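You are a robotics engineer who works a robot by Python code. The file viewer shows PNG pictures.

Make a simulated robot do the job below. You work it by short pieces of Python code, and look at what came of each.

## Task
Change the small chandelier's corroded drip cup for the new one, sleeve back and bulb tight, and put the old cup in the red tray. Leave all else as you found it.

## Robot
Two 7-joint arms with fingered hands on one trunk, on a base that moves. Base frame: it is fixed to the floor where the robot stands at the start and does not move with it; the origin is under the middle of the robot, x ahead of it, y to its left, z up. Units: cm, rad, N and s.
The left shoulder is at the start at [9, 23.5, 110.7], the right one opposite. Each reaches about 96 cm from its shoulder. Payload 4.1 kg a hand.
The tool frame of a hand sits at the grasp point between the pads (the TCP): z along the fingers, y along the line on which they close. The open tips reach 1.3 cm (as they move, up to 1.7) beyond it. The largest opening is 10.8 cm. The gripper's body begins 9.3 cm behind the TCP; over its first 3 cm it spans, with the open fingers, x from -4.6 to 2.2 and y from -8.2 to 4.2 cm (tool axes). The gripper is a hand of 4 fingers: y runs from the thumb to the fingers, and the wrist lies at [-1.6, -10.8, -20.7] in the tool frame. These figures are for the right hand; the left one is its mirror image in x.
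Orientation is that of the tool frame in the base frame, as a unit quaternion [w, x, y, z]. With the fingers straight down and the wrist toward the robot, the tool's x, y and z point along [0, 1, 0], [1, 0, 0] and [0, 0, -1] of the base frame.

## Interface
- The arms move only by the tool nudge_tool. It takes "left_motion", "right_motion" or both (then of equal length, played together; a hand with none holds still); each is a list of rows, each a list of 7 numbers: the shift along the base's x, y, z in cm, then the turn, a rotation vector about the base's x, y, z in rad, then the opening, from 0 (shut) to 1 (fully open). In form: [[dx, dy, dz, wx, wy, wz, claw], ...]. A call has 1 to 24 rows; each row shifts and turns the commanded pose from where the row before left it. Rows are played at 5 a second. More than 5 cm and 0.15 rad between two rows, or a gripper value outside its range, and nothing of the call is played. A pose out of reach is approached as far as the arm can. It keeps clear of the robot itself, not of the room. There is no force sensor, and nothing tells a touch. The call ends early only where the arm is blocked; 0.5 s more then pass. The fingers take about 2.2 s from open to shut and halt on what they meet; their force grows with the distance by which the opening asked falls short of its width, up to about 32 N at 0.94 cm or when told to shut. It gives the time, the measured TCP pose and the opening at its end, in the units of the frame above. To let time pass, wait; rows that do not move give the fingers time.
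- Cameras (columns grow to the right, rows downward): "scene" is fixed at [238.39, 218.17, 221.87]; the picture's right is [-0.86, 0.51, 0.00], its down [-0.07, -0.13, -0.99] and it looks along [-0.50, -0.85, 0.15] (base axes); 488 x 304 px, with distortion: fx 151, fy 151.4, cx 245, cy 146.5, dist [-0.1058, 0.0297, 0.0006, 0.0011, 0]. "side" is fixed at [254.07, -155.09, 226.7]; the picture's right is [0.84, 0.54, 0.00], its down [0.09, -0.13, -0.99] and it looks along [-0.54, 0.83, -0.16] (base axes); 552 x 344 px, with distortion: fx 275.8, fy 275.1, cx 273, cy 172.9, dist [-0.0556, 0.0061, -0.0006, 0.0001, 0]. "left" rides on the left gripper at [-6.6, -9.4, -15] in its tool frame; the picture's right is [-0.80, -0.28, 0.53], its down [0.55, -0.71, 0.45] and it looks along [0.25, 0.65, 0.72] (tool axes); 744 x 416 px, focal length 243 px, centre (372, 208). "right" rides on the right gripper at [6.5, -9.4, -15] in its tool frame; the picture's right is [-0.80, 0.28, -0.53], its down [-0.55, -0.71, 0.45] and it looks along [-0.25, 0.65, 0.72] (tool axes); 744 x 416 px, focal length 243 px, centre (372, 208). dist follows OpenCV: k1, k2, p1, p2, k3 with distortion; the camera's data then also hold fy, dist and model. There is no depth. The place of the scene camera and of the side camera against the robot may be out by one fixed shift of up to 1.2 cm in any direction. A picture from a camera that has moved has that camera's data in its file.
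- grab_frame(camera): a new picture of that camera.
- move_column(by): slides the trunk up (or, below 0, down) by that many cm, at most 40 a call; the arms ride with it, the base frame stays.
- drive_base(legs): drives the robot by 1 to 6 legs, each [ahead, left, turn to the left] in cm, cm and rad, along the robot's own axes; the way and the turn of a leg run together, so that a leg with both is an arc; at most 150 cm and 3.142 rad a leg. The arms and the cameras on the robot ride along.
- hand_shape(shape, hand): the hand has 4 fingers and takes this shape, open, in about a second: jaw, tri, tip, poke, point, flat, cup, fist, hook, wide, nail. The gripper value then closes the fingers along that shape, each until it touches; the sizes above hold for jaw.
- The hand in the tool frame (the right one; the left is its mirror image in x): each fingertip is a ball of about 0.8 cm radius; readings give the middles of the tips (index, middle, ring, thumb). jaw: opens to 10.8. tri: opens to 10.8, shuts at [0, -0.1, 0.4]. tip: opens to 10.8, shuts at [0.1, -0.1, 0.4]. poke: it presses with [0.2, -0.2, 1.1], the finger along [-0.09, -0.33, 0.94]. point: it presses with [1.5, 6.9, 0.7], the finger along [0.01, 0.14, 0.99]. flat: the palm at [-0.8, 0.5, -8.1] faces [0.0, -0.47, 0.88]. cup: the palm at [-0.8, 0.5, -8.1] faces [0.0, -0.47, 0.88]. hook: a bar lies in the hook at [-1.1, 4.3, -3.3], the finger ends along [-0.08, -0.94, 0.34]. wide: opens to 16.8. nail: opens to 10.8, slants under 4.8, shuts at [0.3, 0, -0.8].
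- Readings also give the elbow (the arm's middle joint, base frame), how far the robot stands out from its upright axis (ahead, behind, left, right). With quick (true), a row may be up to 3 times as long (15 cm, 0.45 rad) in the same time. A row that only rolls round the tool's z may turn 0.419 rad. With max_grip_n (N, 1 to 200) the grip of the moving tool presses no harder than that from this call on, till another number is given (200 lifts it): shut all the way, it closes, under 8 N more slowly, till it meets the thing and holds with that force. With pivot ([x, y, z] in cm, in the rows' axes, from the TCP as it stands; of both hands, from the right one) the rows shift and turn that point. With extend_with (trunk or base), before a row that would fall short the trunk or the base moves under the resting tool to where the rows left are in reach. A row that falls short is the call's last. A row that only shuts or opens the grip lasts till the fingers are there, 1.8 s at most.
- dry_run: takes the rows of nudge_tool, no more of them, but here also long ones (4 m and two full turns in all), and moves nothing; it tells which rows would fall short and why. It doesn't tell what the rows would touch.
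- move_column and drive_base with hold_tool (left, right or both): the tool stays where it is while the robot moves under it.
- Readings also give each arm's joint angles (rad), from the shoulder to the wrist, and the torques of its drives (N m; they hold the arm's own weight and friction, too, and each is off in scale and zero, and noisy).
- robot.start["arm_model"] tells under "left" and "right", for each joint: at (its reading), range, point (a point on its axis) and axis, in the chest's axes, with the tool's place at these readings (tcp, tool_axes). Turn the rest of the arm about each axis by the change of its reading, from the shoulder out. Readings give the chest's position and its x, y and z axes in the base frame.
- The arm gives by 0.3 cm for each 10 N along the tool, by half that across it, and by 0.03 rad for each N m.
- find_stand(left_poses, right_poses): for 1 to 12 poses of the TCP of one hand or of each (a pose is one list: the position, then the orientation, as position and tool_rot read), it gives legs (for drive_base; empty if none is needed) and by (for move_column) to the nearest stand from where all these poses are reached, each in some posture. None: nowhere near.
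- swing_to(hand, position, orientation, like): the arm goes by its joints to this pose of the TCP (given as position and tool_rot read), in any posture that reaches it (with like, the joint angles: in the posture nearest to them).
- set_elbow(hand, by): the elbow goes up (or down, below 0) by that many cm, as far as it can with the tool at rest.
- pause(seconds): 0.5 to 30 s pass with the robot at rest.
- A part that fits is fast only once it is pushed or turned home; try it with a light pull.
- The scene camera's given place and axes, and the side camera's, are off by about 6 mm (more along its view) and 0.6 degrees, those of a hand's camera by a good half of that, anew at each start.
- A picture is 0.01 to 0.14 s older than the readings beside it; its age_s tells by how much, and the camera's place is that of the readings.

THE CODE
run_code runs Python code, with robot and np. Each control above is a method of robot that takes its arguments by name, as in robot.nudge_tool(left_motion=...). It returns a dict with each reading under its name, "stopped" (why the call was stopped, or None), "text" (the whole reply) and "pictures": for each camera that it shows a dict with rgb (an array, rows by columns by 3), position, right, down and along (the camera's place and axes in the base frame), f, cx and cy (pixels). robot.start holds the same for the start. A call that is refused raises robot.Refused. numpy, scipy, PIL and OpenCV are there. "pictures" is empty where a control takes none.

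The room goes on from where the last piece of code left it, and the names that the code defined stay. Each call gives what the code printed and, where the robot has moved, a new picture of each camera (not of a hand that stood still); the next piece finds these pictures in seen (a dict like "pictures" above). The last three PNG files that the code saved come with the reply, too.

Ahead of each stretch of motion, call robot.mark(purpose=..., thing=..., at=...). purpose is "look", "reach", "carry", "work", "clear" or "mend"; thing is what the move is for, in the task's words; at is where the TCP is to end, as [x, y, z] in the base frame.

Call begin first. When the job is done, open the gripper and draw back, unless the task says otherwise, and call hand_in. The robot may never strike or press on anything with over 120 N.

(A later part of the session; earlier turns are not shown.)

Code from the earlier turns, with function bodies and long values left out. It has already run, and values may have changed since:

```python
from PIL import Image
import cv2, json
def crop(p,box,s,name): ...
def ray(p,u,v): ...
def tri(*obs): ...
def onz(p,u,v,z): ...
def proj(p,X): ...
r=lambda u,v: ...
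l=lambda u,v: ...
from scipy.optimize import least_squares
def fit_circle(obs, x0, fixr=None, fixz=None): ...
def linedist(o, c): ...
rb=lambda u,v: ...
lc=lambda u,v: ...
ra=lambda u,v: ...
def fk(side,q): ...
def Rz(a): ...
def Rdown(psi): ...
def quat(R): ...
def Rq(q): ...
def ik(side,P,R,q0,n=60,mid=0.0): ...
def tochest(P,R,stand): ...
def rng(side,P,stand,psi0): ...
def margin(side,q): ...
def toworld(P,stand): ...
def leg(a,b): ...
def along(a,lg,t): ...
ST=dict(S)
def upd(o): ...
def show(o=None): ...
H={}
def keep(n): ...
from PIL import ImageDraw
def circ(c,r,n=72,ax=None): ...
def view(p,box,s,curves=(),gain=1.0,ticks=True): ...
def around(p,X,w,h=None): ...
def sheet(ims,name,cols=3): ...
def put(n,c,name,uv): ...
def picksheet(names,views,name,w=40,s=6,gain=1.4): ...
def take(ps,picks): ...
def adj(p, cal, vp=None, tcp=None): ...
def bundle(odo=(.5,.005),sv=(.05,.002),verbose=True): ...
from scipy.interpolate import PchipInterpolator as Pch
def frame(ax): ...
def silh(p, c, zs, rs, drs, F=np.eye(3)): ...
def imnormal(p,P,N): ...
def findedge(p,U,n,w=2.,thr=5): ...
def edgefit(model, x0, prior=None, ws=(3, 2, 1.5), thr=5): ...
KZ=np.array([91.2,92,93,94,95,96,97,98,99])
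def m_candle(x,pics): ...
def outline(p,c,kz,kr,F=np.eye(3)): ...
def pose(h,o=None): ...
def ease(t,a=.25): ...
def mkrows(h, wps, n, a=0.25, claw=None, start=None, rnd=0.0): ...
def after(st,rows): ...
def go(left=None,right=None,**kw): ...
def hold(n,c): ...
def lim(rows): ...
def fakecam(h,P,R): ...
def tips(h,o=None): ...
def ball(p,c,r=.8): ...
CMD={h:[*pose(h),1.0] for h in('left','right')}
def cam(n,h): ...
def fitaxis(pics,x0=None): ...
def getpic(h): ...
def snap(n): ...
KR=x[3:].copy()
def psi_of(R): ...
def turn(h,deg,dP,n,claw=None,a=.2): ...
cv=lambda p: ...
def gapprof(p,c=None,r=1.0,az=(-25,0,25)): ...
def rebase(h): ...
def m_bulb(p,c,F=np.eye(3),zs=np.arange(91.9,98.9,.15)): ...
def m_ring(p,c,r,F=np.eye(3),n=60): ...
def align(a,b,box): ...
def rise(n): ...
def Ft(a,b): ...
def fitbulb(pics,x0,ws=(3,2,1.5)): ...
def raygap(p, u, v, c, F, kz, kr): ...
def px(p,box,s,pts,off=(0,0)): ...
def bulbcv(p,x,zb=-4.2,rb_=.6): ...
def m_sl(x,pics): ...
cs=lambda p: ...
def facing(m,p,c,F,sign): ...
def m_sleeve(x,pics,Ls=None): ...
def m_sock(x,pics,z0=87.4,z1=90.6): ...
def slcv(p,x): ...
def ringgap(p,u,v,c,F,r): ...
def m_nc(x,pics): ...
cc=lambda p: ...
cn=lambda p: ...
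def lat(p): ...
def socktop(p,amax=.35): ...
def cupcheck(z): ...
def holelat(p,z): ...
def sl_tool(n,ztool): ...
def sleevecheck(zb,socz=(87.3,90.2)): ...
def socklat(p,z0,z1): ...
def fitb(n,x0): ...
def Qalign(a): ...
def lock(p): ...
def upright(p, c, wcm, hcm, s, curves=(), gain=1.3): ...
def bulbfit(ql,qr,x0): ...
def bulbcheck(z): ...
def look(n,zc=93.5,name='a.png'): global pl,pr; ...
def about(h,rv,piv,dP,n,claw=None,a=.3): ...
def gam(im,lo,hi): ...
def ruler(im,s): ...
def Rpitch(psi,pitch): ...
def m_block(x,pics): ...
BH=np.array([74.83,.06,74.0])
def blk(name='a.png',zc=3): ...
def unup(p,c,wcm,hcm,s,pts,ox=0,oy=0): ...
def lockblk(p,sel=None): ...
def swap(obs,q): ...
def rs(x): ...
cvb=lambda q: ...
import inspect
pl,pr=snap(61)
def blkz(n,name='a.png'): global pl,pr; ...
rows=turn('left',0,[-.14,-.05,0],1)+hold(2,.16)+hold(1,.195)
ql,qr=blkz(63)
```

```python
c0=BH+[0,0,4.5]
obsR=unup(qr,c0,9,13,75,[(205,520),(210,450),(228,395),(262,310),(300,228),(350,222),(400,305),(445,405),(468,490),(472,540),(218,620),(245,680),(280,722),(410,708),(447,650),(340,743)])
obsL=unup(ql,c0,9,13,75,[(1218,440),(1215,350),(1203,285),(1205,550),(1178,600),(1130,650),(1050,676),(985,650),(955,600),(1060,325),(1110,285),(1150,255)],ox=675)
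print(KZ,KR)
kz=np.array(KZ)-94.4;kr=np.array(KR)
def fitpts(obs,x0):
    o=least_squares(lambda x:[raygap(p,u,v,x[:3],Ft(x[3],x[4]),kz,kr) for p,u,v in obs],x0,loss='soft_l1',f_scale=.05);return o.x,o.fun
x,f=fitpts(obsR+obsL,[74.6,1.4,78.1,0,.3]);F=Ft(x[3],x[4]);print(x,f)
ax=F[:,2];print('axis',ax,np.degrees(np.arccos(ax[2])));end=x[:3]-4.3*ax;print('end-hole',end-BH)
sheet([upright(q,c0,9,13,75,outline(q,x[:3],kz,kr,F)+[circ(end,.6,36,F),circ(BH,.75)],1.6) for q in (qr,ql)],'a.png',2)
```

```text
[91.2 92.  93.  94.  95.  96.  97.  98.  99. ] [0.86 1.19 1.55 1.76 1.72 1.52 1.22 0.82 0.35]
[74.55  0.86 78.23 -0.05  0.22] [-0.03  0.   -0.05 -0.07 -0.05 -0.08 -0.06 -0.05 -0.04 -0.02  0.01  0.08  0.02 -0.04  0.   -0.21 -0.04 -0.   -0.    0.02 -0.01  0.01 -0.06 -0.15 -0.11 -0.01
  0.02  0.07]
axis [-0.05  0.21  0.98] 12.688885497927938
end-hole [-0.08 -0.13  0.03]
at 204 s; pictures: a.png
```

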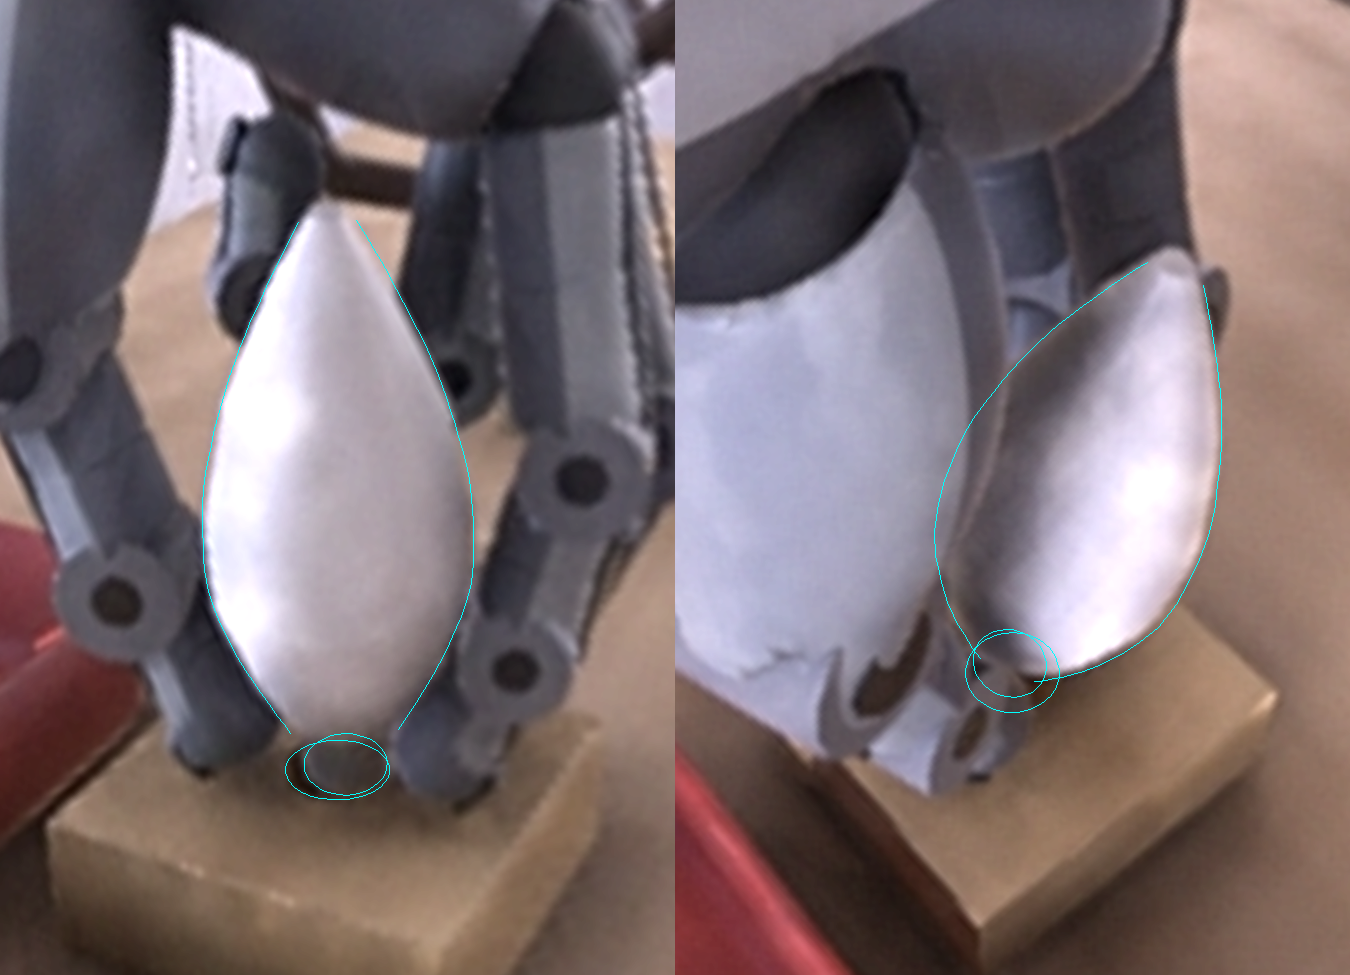

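```python
T=tips('left');print(T-BH)
for nm,uv,t in(('thumb',(197,780),T[3]),('index',(460,810),T[0])):
    p,u,v=unup(qr,c0,9,13,75,[uv])[0];o,d=ray(p,u,v)
    for z in(74,74.1,74.2,74.3):
        X=o+d*(z-o[2])/d[2];print(nm,z,(X-t).round(2),'tool',(pose('left')[1].T@(X-t)).round(2))
# thumb nail in both views
a=unup(qr,c0,9,13,75,[(197,778)])[0];b=unup(ql,c0,9,13,75,[(982,780)],ox=675)[0]
def tri2(a,b):
    (o1,d1),(o2,d2)=ray(*a),ray(*b);t=np.linalg.lstsq(np.c_[d1,-d2],o2-o1,rcond=None)[0];return (o1+t[0]*d1+o2+t[1]*d2)/2,np.linalg.norm(o1+t[0]*d1-o2-t[1]*d2)
X,e=tri2(a,b);print(X,e,X-T[3])
for n in (59,61,62,63):
    print(n,H[n]['st'].get('left_joint torques') or [k for k in H[n]['st'] if 'torq' in k])
sheet([upright(qr,BH+[0,0,.6],7,4,190,[],2.4),upright(ql,BH+[0,0,.6],7,4,190,[],2.4)],'a.png',1)
```

```text
[[-1.59  0.69  1.34]
 [-0.88 -1.13  1.17]
 [ 2.12 -3.02  8.21]
 [ 1.6   0.72  1.35]]
thumb 74 [ 0.21  0.18 -1.35] tool [ 0.09 -0.3   1.34]
thumb 74.1 [ 0.15  0.31 -1.25] tool [-0.07 -0.28  1.26]
thumb 74.2 [ 0.1   0.44 -1.15] tool [-0.23 -0.27  1.18]
thumb 74.3 [ 0.04  0.57 -1.05] tool [-0.38 -0.25  1.1 ]
index 74 [-0.34 -0.29 -1.34] tool [0.36 0.37 1.31]
index 74.1 [-0.37 -0.16 -1.24] tool [0.21 0.36 1.23]
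index 74.2 [-0.4  -0.02 -1.14] tool [0.05 0.35 1.15]
index 74.3 [-0.44  0.12 -1.04] tool [-0.1   0.35  1.07]
[76.6   1.06 74.11] 0.0013657052569285657 [ 0.17  0.28 -1.23]
59 [17.85, 6.15, 6.62, 4.33, -0.8, 0.61, 0.2]
61 [18.73, 6.02, 6.85, 2.69, -0.77, 0.84, 0.25]
62 [18.48, 6.94, 8.06, 2.97, -0.8, 0.85, 0.24]
63 [18.72, 7.67, 6.54, 3.82, -0.66, 0.79, 0.17]
at 204 s; pictures: a.png
```

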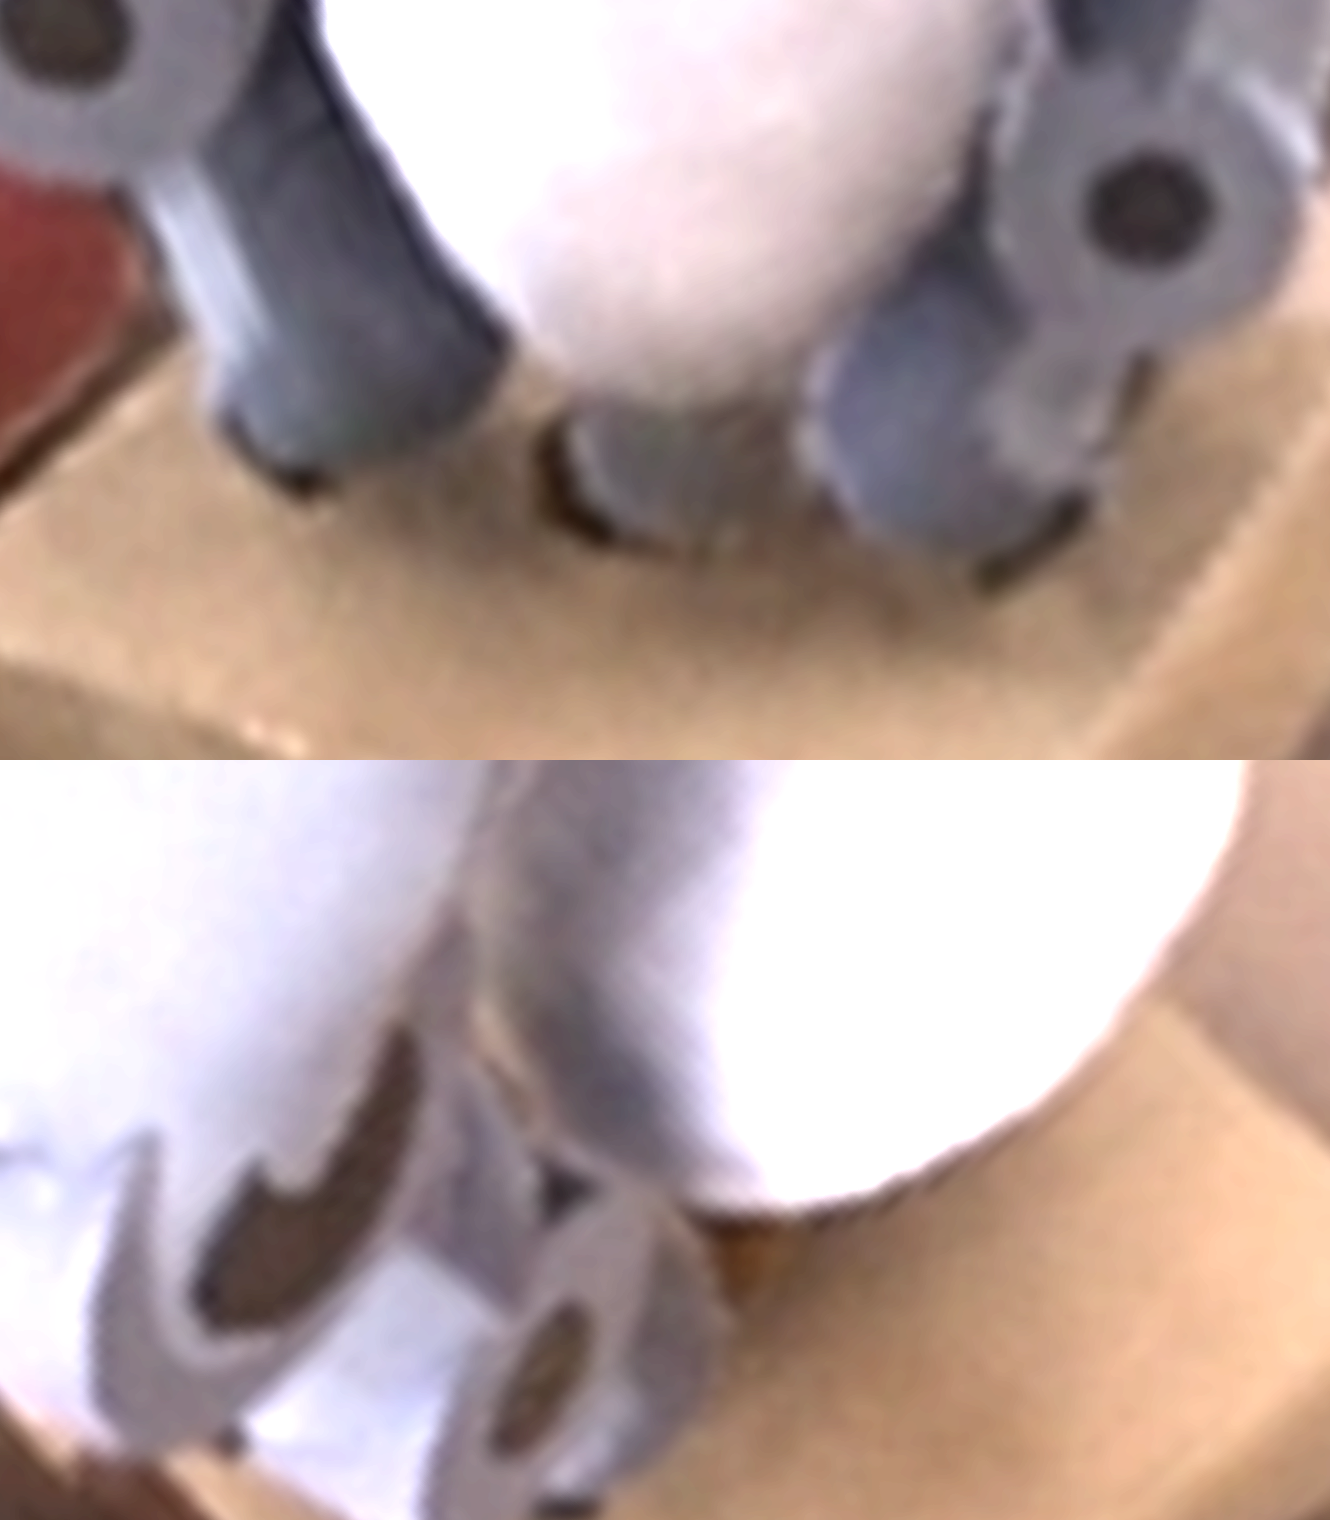

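```python
rows=turn('left',0,[.05,.25,0],2)+turn('left',0,[0,0,-.13],1)
robot.mark(purpose='mend',thing='bulb',at=[float(v) for v in after(CMD['left'],rows)[0]])
go(rows)
print(tips('left')-BH,ST['left_fingertips'],ST['left_joint torques'])
ql,qr=blkz(64)
def refit(ql,qr,x0):
    def m(x):
        c=np.array(x[:3]);F=Ft(x[3],x[4]);out=[]
        p_,P,N,ok=m_bulb(ql,c,F,np.arange(91.7,98.3,.1));n=np.cross([0,0,1],c-ql['position']);side=(P-c)@n
        out.append((p_,P,N,ok&((side<0)|((P-c)@F[:,2]>2.3))))
        out.append(m_bulb(qr,c,F,np.arange(91.6,98.3,.1)));return out
    return edgefit(m,x0,ws=(3,2,1.5,1.2),thr=4)
x,e,k=refit(ql,qr,x+[.05,.2,-.1,0,0]);F=Ft(x[3],x[4]);ax=F[:,2];end=x[:3]-4.3*ax
print(x,e,k,'lean',np.degrees(np.arccos(ax[2])),'end-hole',end-BH)
sheet([upright(q,c0,9,13,75,outline(q,x[:3],kz,kr,F)+[circ(end,.6,36,F),circ(BH,.75)],1.6) for q in (qr,ql)],'b.png',2)
```

```text
left meas-cmd [ 0.01 -0.07  0.03] [-0.04 -0.04  0.03]
t 205.3 stopped None
  left [75.07, 0.6, 75.37] psi -161.7 z [-0.075, 0.121, -0.99] w 1.94 q [1.131, 0.789, -1.78, 1.878, 0.798, -0.342, 0.595]
  right [61.88, 6.73, 78.35] psi -85.3 z [0.028, -0.34, -0.94] w 4.45 q [1.74, 0.026, -2.56, 2.182, -2.866, 1.569, -0.12]
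[[-1.71  0.96  1.13]
 [-0.88 -0.82  0.98]
 [ 2.13 -2.7   8.01]
 [ 1.6   1.03  1.14]] [[-0.96, 1.71, 0.43], [0.99, 1.48, 0.31], [2.71, -0.55, -7.11], [-0.01, -1.45, 0.18]] [18.59, 7.77, 7.58, 3.54, -0.68, 0.58, 0.29]
[-0.04 73.87] 0.26797389419047873 [-0.05 73.92] 0.4454918412124942
[74.6   1.1  78.15 -0.06  0.25] 0.1930335814822898 197 lean 14.606722887511669 end-hole [ 0.   -0.02 -0.01]
at 205 s; pictures: scene, side, a.png, b.png
```

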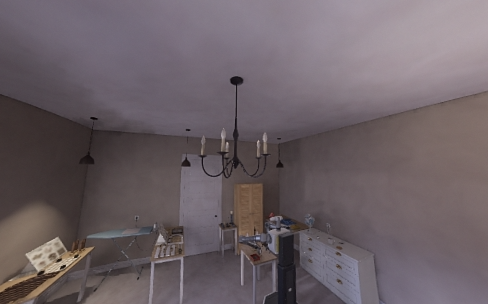

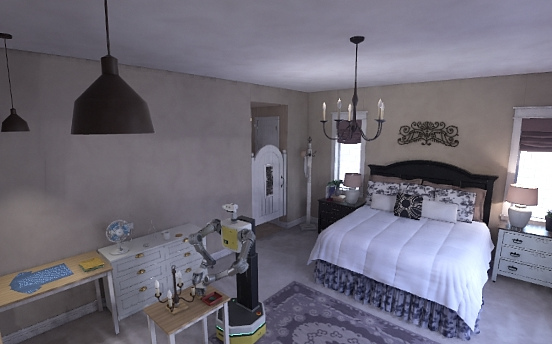

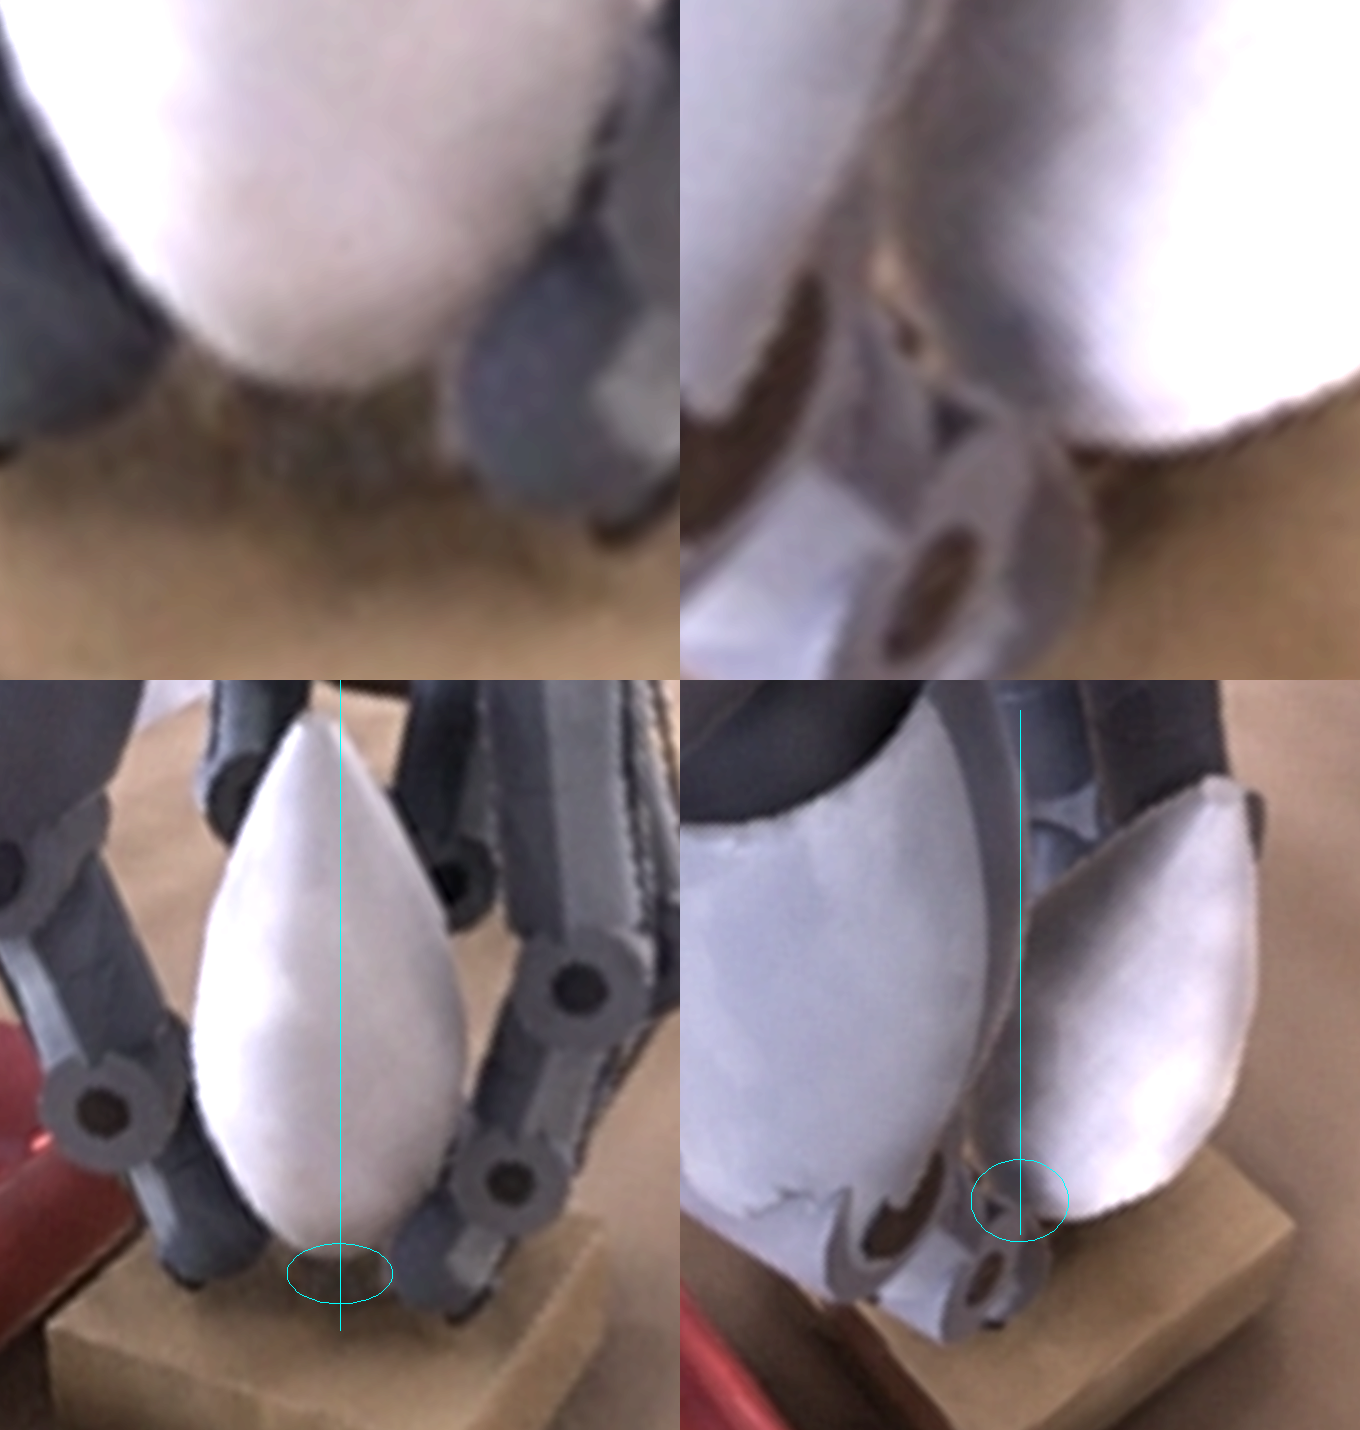

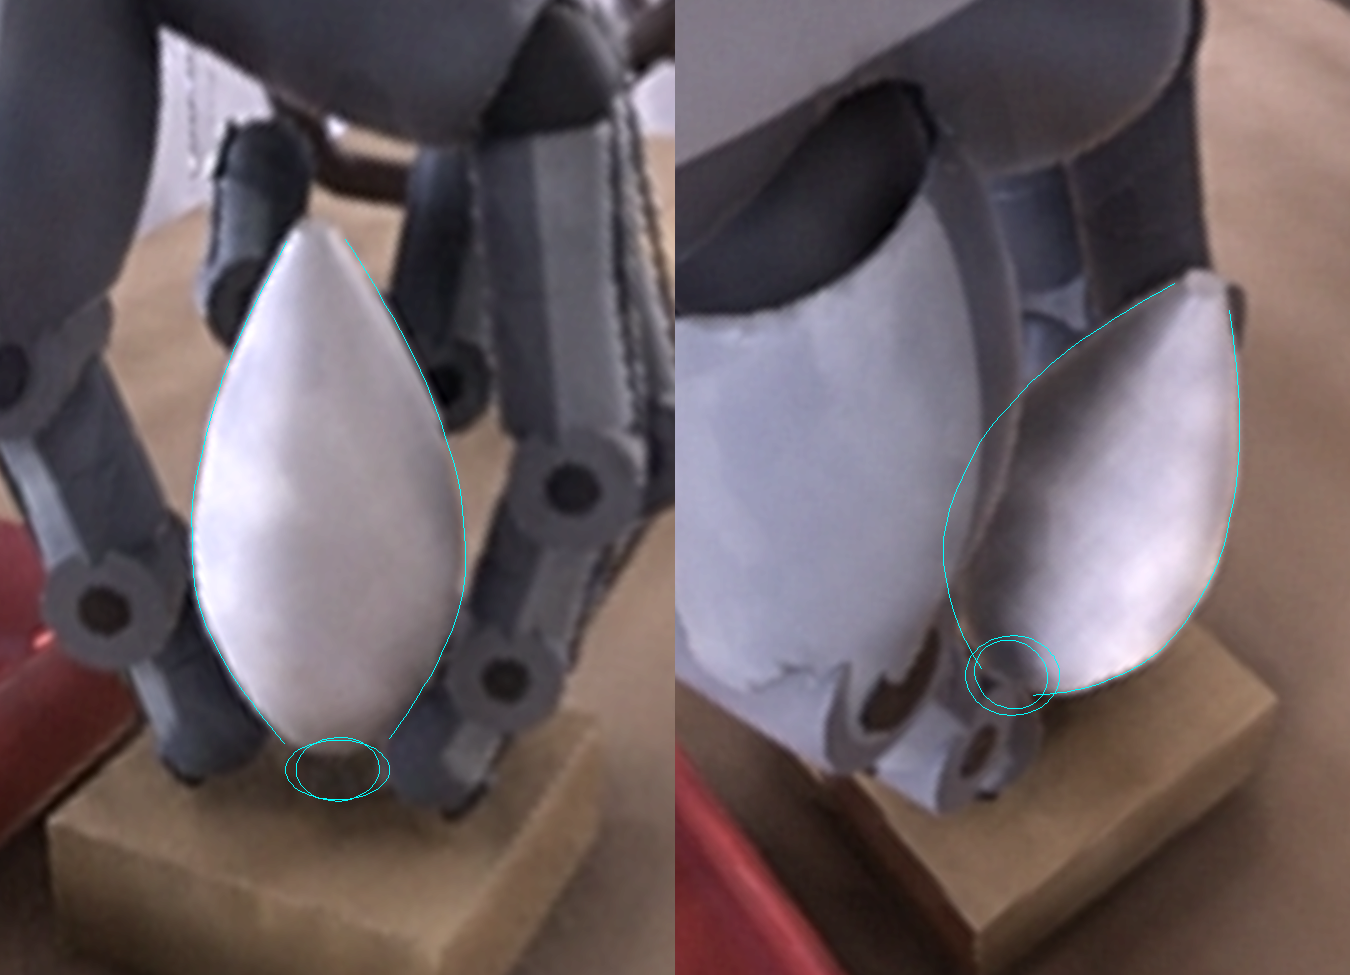

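```python
XB={64:x.copy()}
for n,x0 in((59,[74.69,.75,78.42,-.06,.2]),(61,[74.75,.25,78.5,-.03,.07]),(62,[74.85,.5,78.35,-.03,.07]),(63,[74.55,.86,78.23,-.05,.22]),(64,x)):
    a,_,_=lockblk(cam(n,'left'));b,_,_=lockblk(cam(n,'right'))
    y,e,k=refit(a,b,x0);y,e,k=refit(a,b,y);XB[n]=y;A=Ft(y[3],y[4])[:,2];P,R=pose('left',H[n]['st'])
    print(n,y[:3],'lean',np.degrees(np.arctan(y[3:])).round(1),'end',(y[:3]-4.3*A-BH),'e',round(e,2),k,'| tool belly',R.T@(y[:3]-P),'axis',R.T@A)
sheet([upright(lockblk(cam(n,'right'))[0],BH+[0,0,.4],3,2.6,150,[],3.) for n in (59,61,62,63,64)]+[upright(qr,BH+[0,0,.4],3,2.6,150,[circ(BH,.75)],3.)],'a.png',3)
```

```text
59 [74.72  0.66 78.41] lean [-3.8 13.2] end [ 0.16 -0.38  0.24] e 0.22 196 | tool belly [-0.63  0.41 -2.88] axis [-0.23  0.03 -0.97]
61 [74.71  0.13 78.54] lean [-1.6  4.9] end [ 0.01 -0.29  0.25] e 0.18 201 | tool belly [-0.68  0.44 -2.83] axis [-0.22  0.04 -0.97]
62 [74.81  0.34 78.39] lean [-1.8  4.6] end [ 0.12 -0.06  0.11] e 0.18 200 | tool belly [-0.67  0.41 -2.8 ] axis [-0.22  0.04 -0.97]
63 [74.57  0.75 78.13] lean [-2.9 14.3] end [-0.05 -0.37 -0.03] e 0.2 194 | tool belly [-0.94  0.42 -2.44] axis [-0.38  0.   -0.92]
64 [74.6   1.1  78.15] lean [-3.2 14.3] end [ 0.   -0.02 -0.01] e 0.19 197 | tool belly [-1.    0.39 -2.66] axis [-0.38  0.01 -0.92]
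at 205 s; pictures: a.png
```

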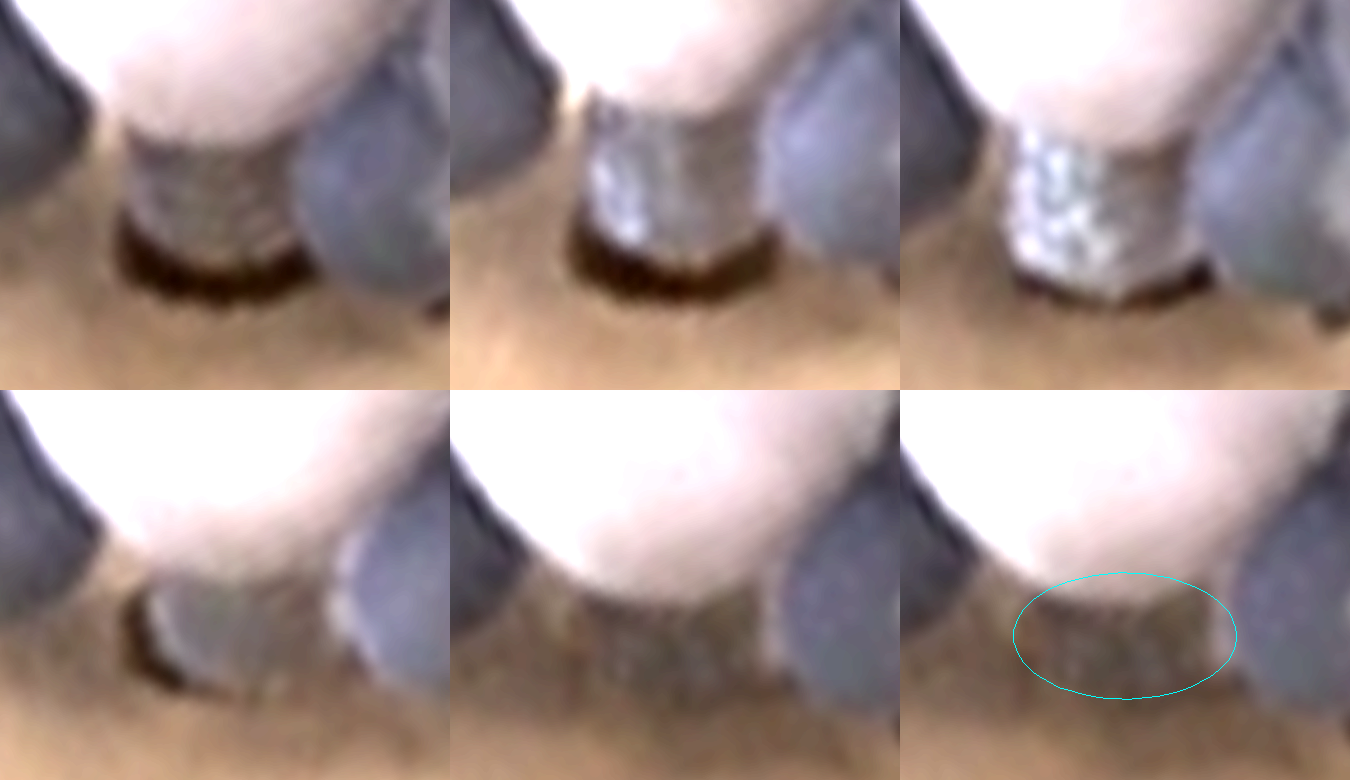

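```python
E=BH+[0,.12,-.1]
piv=E+(CMD['left'][0]-pose('left')[0])
rows=about('left',np.radians(6)*np.array([.975,.22,0]),piv,[0,.05,-.04],4)
print(lim(rows),after(CMD['left'],rows)[0])
d=robot.dry_run(left_motion=rows);print(d['text'][:300])
robot.mark(purpose='mend',thing='bulb',at=[float(v) for v in after(CMD['left'],rows)[0]])
go(rows)
print(tips('left')-BH,ST['left_fingertips'],ST['left_joint torques'])
ql,qr=blkz(65)
def rep(n,x0):
    y,e,k=refit(ql,qr,x0);y,e,k=refit(ql,qr,y);XB[n]=y;F=Ft(y[3],y[4]);A=F[:,2];P,R=pose('left',H[n]['st']);end=y[:3]-4.3*A
    print(n,y[:3],'lean',np.degrees(np.arctan(y[3:])).round(1),'end',(end-BH),'e',round(e,2),k,'| tool belly',R.T@(y[:3]-P),'axis',R.T@A)
    sheet([upright(q,c0,9,13,55,outline(q,y[:3],kz,kr,F)+[circ(end,.6,36,F),circ(BH,.75)],1.6) for q in (qr,ql)],'b.png',2)
rep(65,[74.68,.65,78.15,-.03,.15])
```

```text
(np.float64(0.04), np.float64(0.037)) [75.1   0.57 75.33]
every row is in reach
left fingertips at the last pose, as now bent (base frame): [[73.1, 0.8, 75.2], [74.0, -0.9, 74.8], [77.1, -3.5, 81.6], [76.4, 0.9, 75.1]]
left meas-cmd [-0.08 -0.26  0.12] [-0.08 -0.02  0.06]
t 206.5 stopped None
  left [75.02, 0.31, 75.45] psi -161.5 z [-0.098, 0.22, -0.971] w 1.97 q [1.271, 0.754, -1.932, 1.831, 1.061, -0.183, 0.511]
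  right [61.88, 6.76, 78.35] psi -85.3 z [0.028, -0.34, -0.94] w 4.45 q [1.738, 0.026, -2.56, 2.18, -2.866, 1.569, -0.12]
[[-1.76  0.69  1.3 ]
 [-0.81 -1.05  1.09]
 [ 2.23 -3.64  7.69]
 [ 1.54  0.76  1.24]] [[-0.96, 1.71, 0.43], [0.98, 1.35, 0.16], [2.71, -0.55, -7.11], [-0.01, -1.45, 0.18]] [17.06, 7.88, 4.82, 0.86, -0.43, 0.19, 0.0]
[-0.18 73.91] 0.2954451683515355 [-0.05 73.94] 0.31583433385615345
65 [74.52  0.96 78.14] lean [-4.7 14.3] end [ 0.04 -0.15 -0.01] e 0.18 204 | tool belly [-1.4   0.33 -2.42] axis [-0.48  0.02 -0.88]
at 206 s; pictures: scene, left, side, a.png, b.png
```

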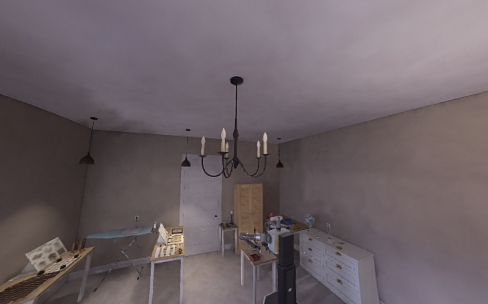

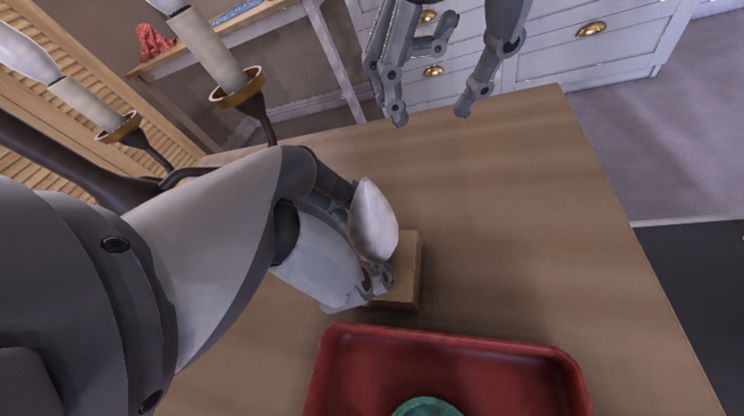

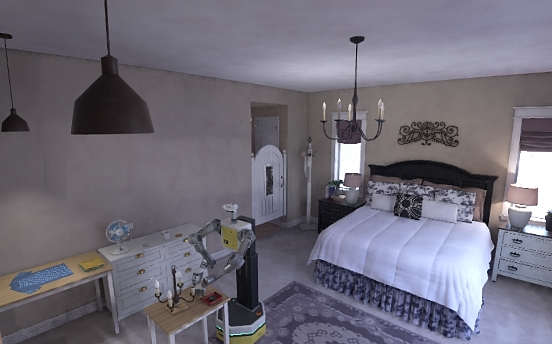

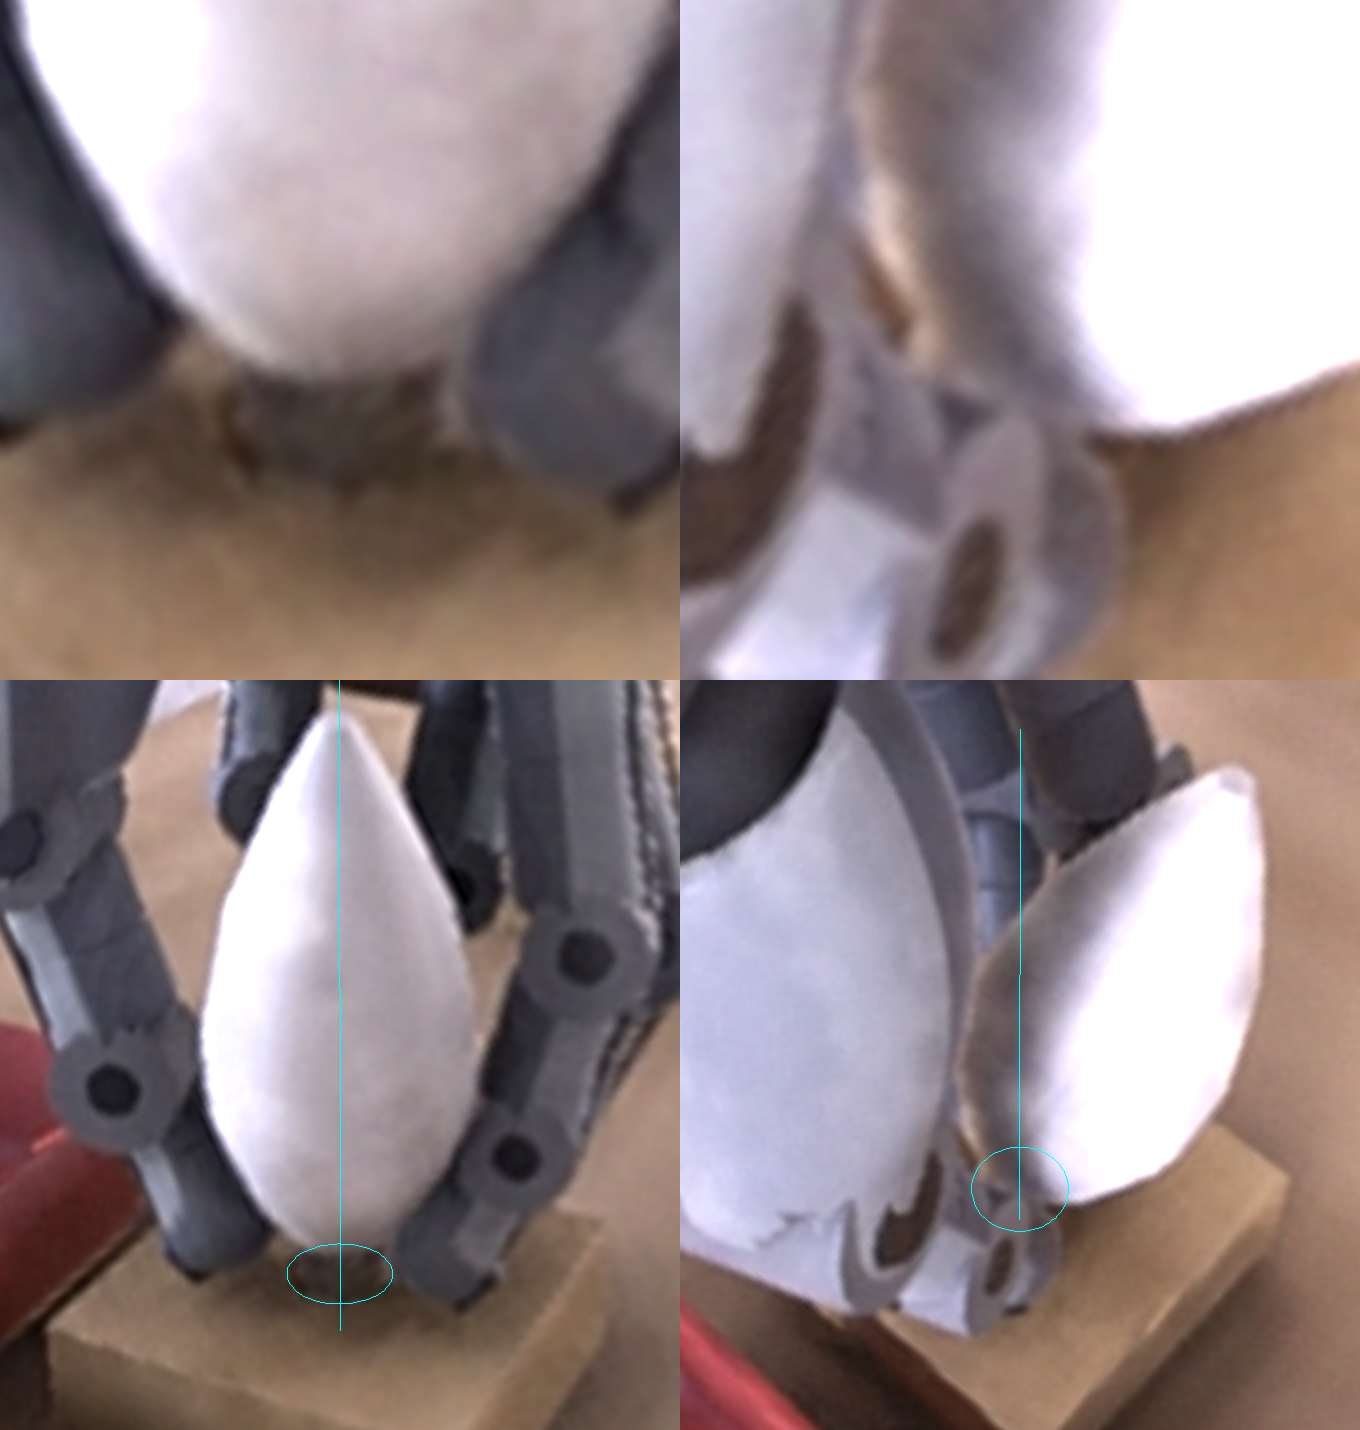

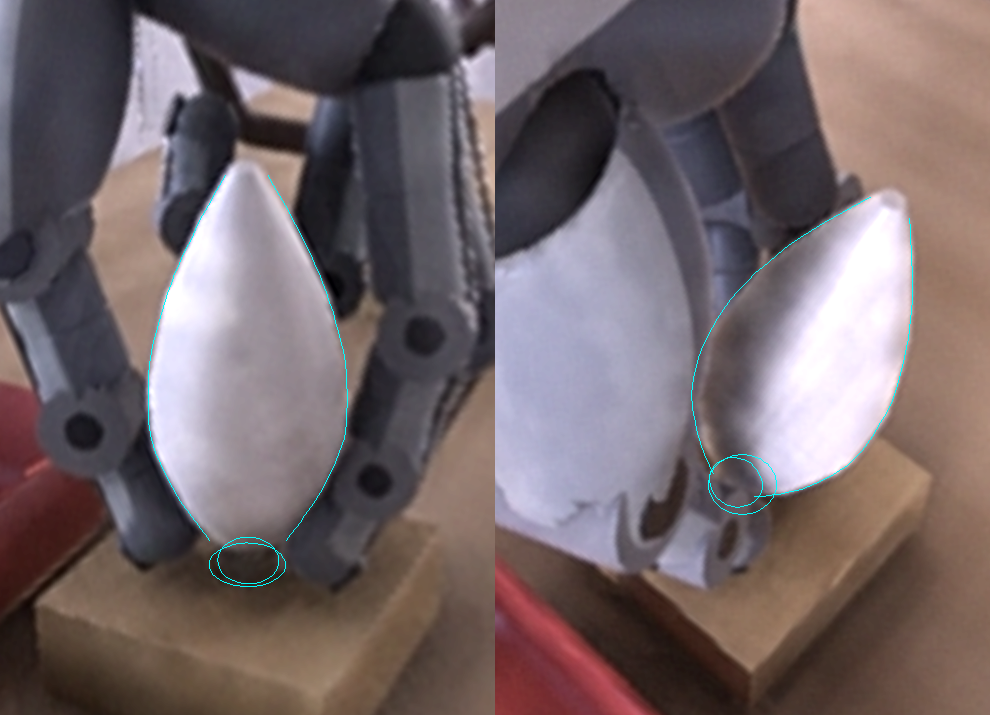

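```python
def mask_pts(p):
    # static points: table, block top
    return
ims=[Image.fromarray(cam(n,h)['rgb']) for n in (63,65) for h in ('left','right')]
sheet(ims,'a.png',2)
```

```text
at 206 s; pictures: a.png
```

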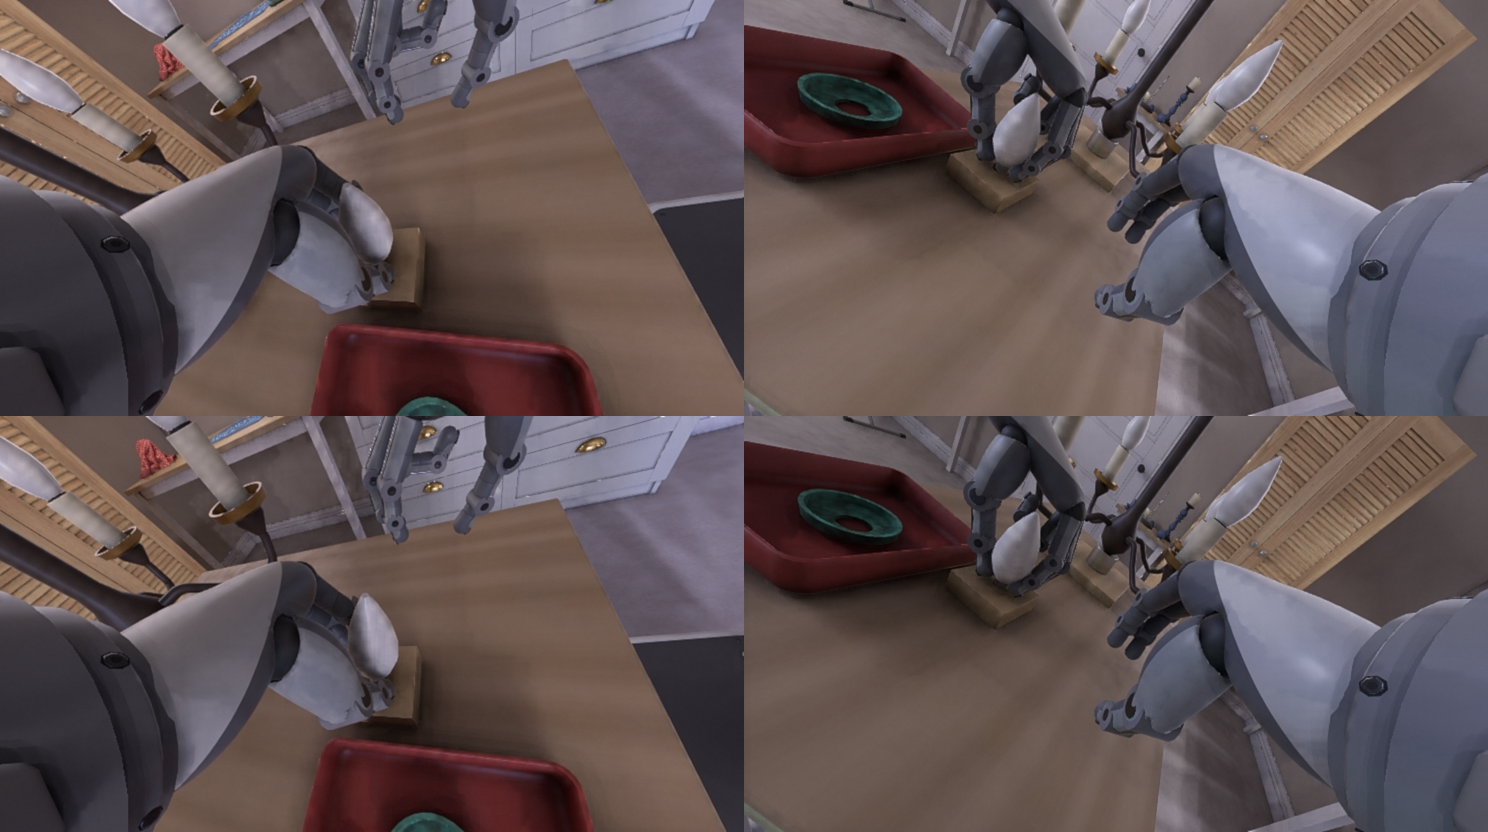

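```python
def rect(p,z,c,w,s,gain=2.):
    W=int(w*s);a,b=np.meshgrid((np.arange(W)+.5-W/2)/s,(W/2-np.arange(W)-.5)/s)
    U=proj(p,np.c_[c[0]+a.ravel(),c[1]+b.ravel(),np.full(a.size,z)]).reshape(W,W,2)-.5
    im=cv2.remap(p['rgb'],U[...,0].astype(np.float32),U[...,1].astype(np.float32),cv2.INTER_CUBIC)
    im=Image.fromarray(np.clip(im*float(gain),0,255).astype(np.uint8));dr=ImageDraw.Draw(im)
    A=Rz(np.radians(-8.3));K=[A@[3*i,3*j,0] for i,j in((1,1),(1,-1),(-1,-1),(-1,1),(1,1))]
    for k in K: dr.ellipse([W/2+s*k[0]-2,W/2-s*k[1]-2,W/2+s*k[0]+2,W/2-s*k[1]+2],fill=(0,255,255))
    dr.ellipse([W/2-s*.75,W/2-s*.75,W/2+s*.75,W/2+s*.75],outline=(0,255,255))
    return im
sheet([rect(cam(n,h),74,BH,8.4,54) for h in('left','right') for n in (63,64,65)],'a.png',3)
```

```text
at 206 s; pictures: a.png
```

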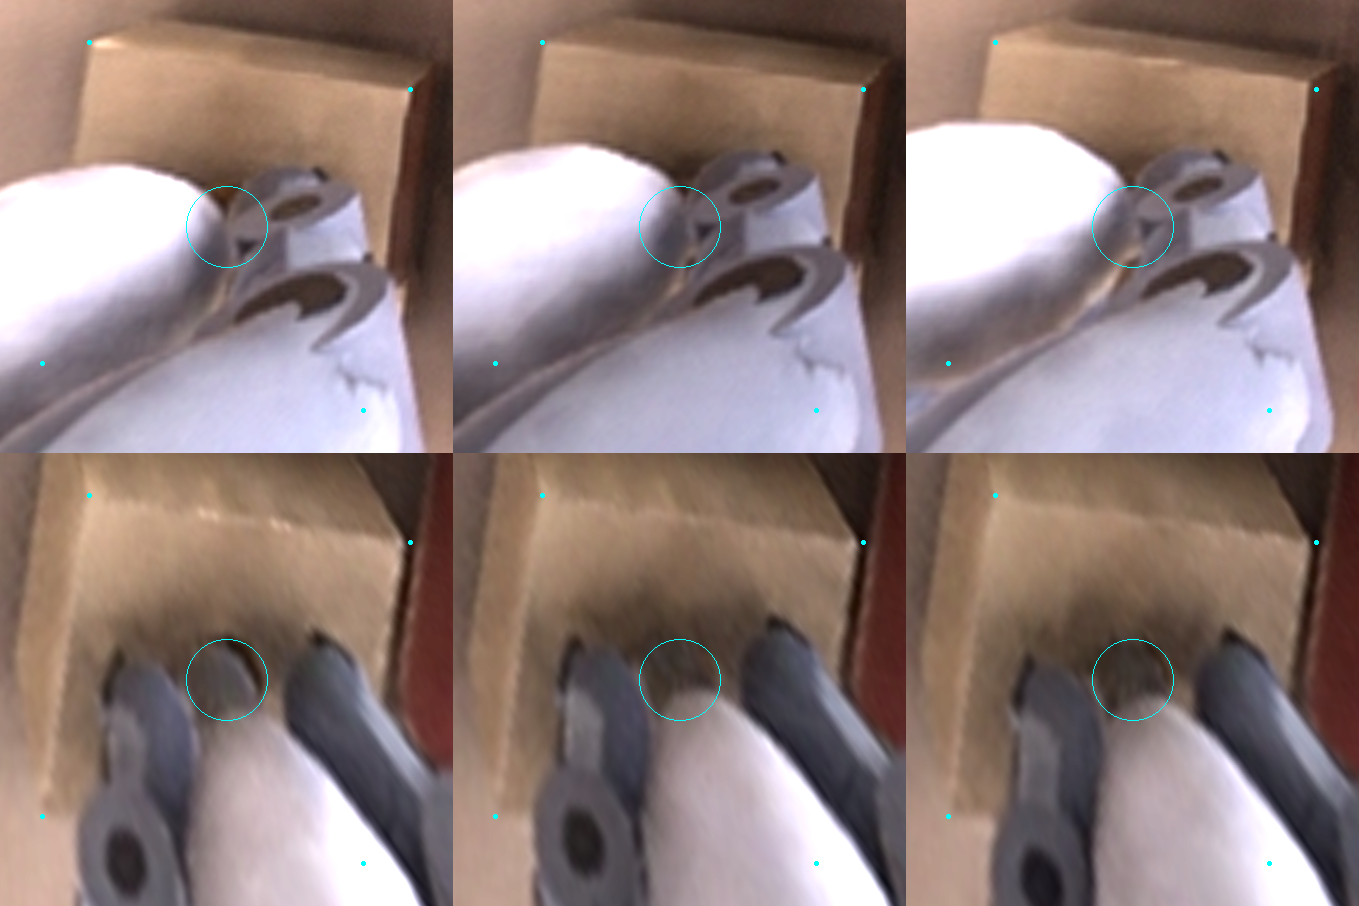

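```python
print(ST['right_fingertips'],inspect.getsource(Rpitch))
am=robot.start['arm_model']['right'];print([j['range'] for j in am['joints']] if isinstance(am,dict) and 'joints' in am else am)
tm=np.mean(np.array(ST['right_fingertips'])[:2],0)
for psi in(-85,-75):
  for pit in(20,30,40):
    R=Rpitch(psi,pit);P=np.array([74.2,2.6,80.8])-R@tm
    rows=mkrows('right',[(P+[-1,3,0],R),(P,R)],12,rnd=1.)
    d=robot.dry_run(right_motion=rows);print(psi,pit,P,d['text'][:330].replace('\n',' | '))
```

```text
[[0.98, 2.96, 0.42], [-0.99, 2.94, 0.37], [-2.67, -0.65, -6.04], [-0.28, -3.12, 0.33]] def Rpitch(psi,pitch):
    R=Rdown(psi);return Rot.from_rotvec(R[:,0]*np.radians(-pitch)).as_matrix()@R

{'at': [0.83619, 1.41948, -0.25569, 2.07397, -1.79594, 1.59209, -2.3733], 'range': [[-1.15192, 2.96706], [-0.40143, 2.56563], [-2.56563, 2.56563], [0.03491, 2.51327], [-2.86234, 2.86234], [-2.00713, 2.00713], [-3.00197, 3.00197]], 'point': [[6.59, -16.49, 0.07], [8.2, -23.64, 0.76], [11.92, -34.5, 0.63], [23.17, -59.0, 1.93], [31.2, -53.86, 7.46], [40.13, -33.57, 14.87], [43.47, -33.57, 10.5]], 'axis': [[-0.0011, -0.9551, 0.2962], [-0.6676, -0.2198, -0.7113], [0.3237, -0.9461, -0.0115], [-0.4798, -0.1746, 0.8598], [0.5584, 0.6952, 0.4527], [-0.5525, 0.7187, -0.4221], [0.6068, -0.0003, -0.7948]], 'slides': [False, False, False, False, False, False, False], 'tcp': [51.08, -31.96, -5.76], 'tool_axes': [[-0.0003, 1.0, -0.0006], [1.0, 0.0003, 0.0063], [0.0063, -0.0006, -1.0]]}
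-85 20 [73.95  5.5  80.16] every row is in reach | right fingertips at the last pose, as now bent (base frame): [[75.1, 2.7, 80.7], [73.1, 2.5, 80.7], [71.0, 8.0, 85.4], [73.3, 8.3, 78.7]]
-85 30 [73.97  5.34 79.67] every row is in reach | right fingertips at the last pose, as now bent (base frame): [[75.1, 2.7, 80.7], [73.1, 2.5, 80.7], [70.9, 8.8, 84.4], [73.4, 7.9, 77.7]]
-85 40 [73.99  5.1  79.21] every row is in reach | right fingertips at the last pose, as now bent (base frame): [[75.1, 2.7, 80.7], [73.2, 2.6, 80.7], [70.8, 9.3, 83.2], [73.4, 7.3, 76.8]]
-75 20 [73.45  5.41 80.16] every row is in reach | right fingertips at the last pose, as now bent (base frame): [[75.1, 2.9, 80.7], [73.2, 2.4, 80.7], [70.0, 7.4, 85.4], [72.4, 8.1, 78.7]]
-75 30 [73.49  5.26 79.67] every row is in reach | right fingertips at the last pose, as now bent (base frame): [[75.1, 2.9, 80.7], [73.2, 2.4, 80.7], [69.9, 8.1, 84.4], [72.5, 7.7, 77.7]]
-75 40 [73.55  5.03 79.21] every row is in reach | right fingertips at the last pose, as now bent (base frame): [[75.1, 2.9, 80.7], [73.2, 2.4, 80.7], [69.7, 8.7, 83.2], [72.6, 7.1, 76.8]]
at 206 s; pictures: scene, side
```

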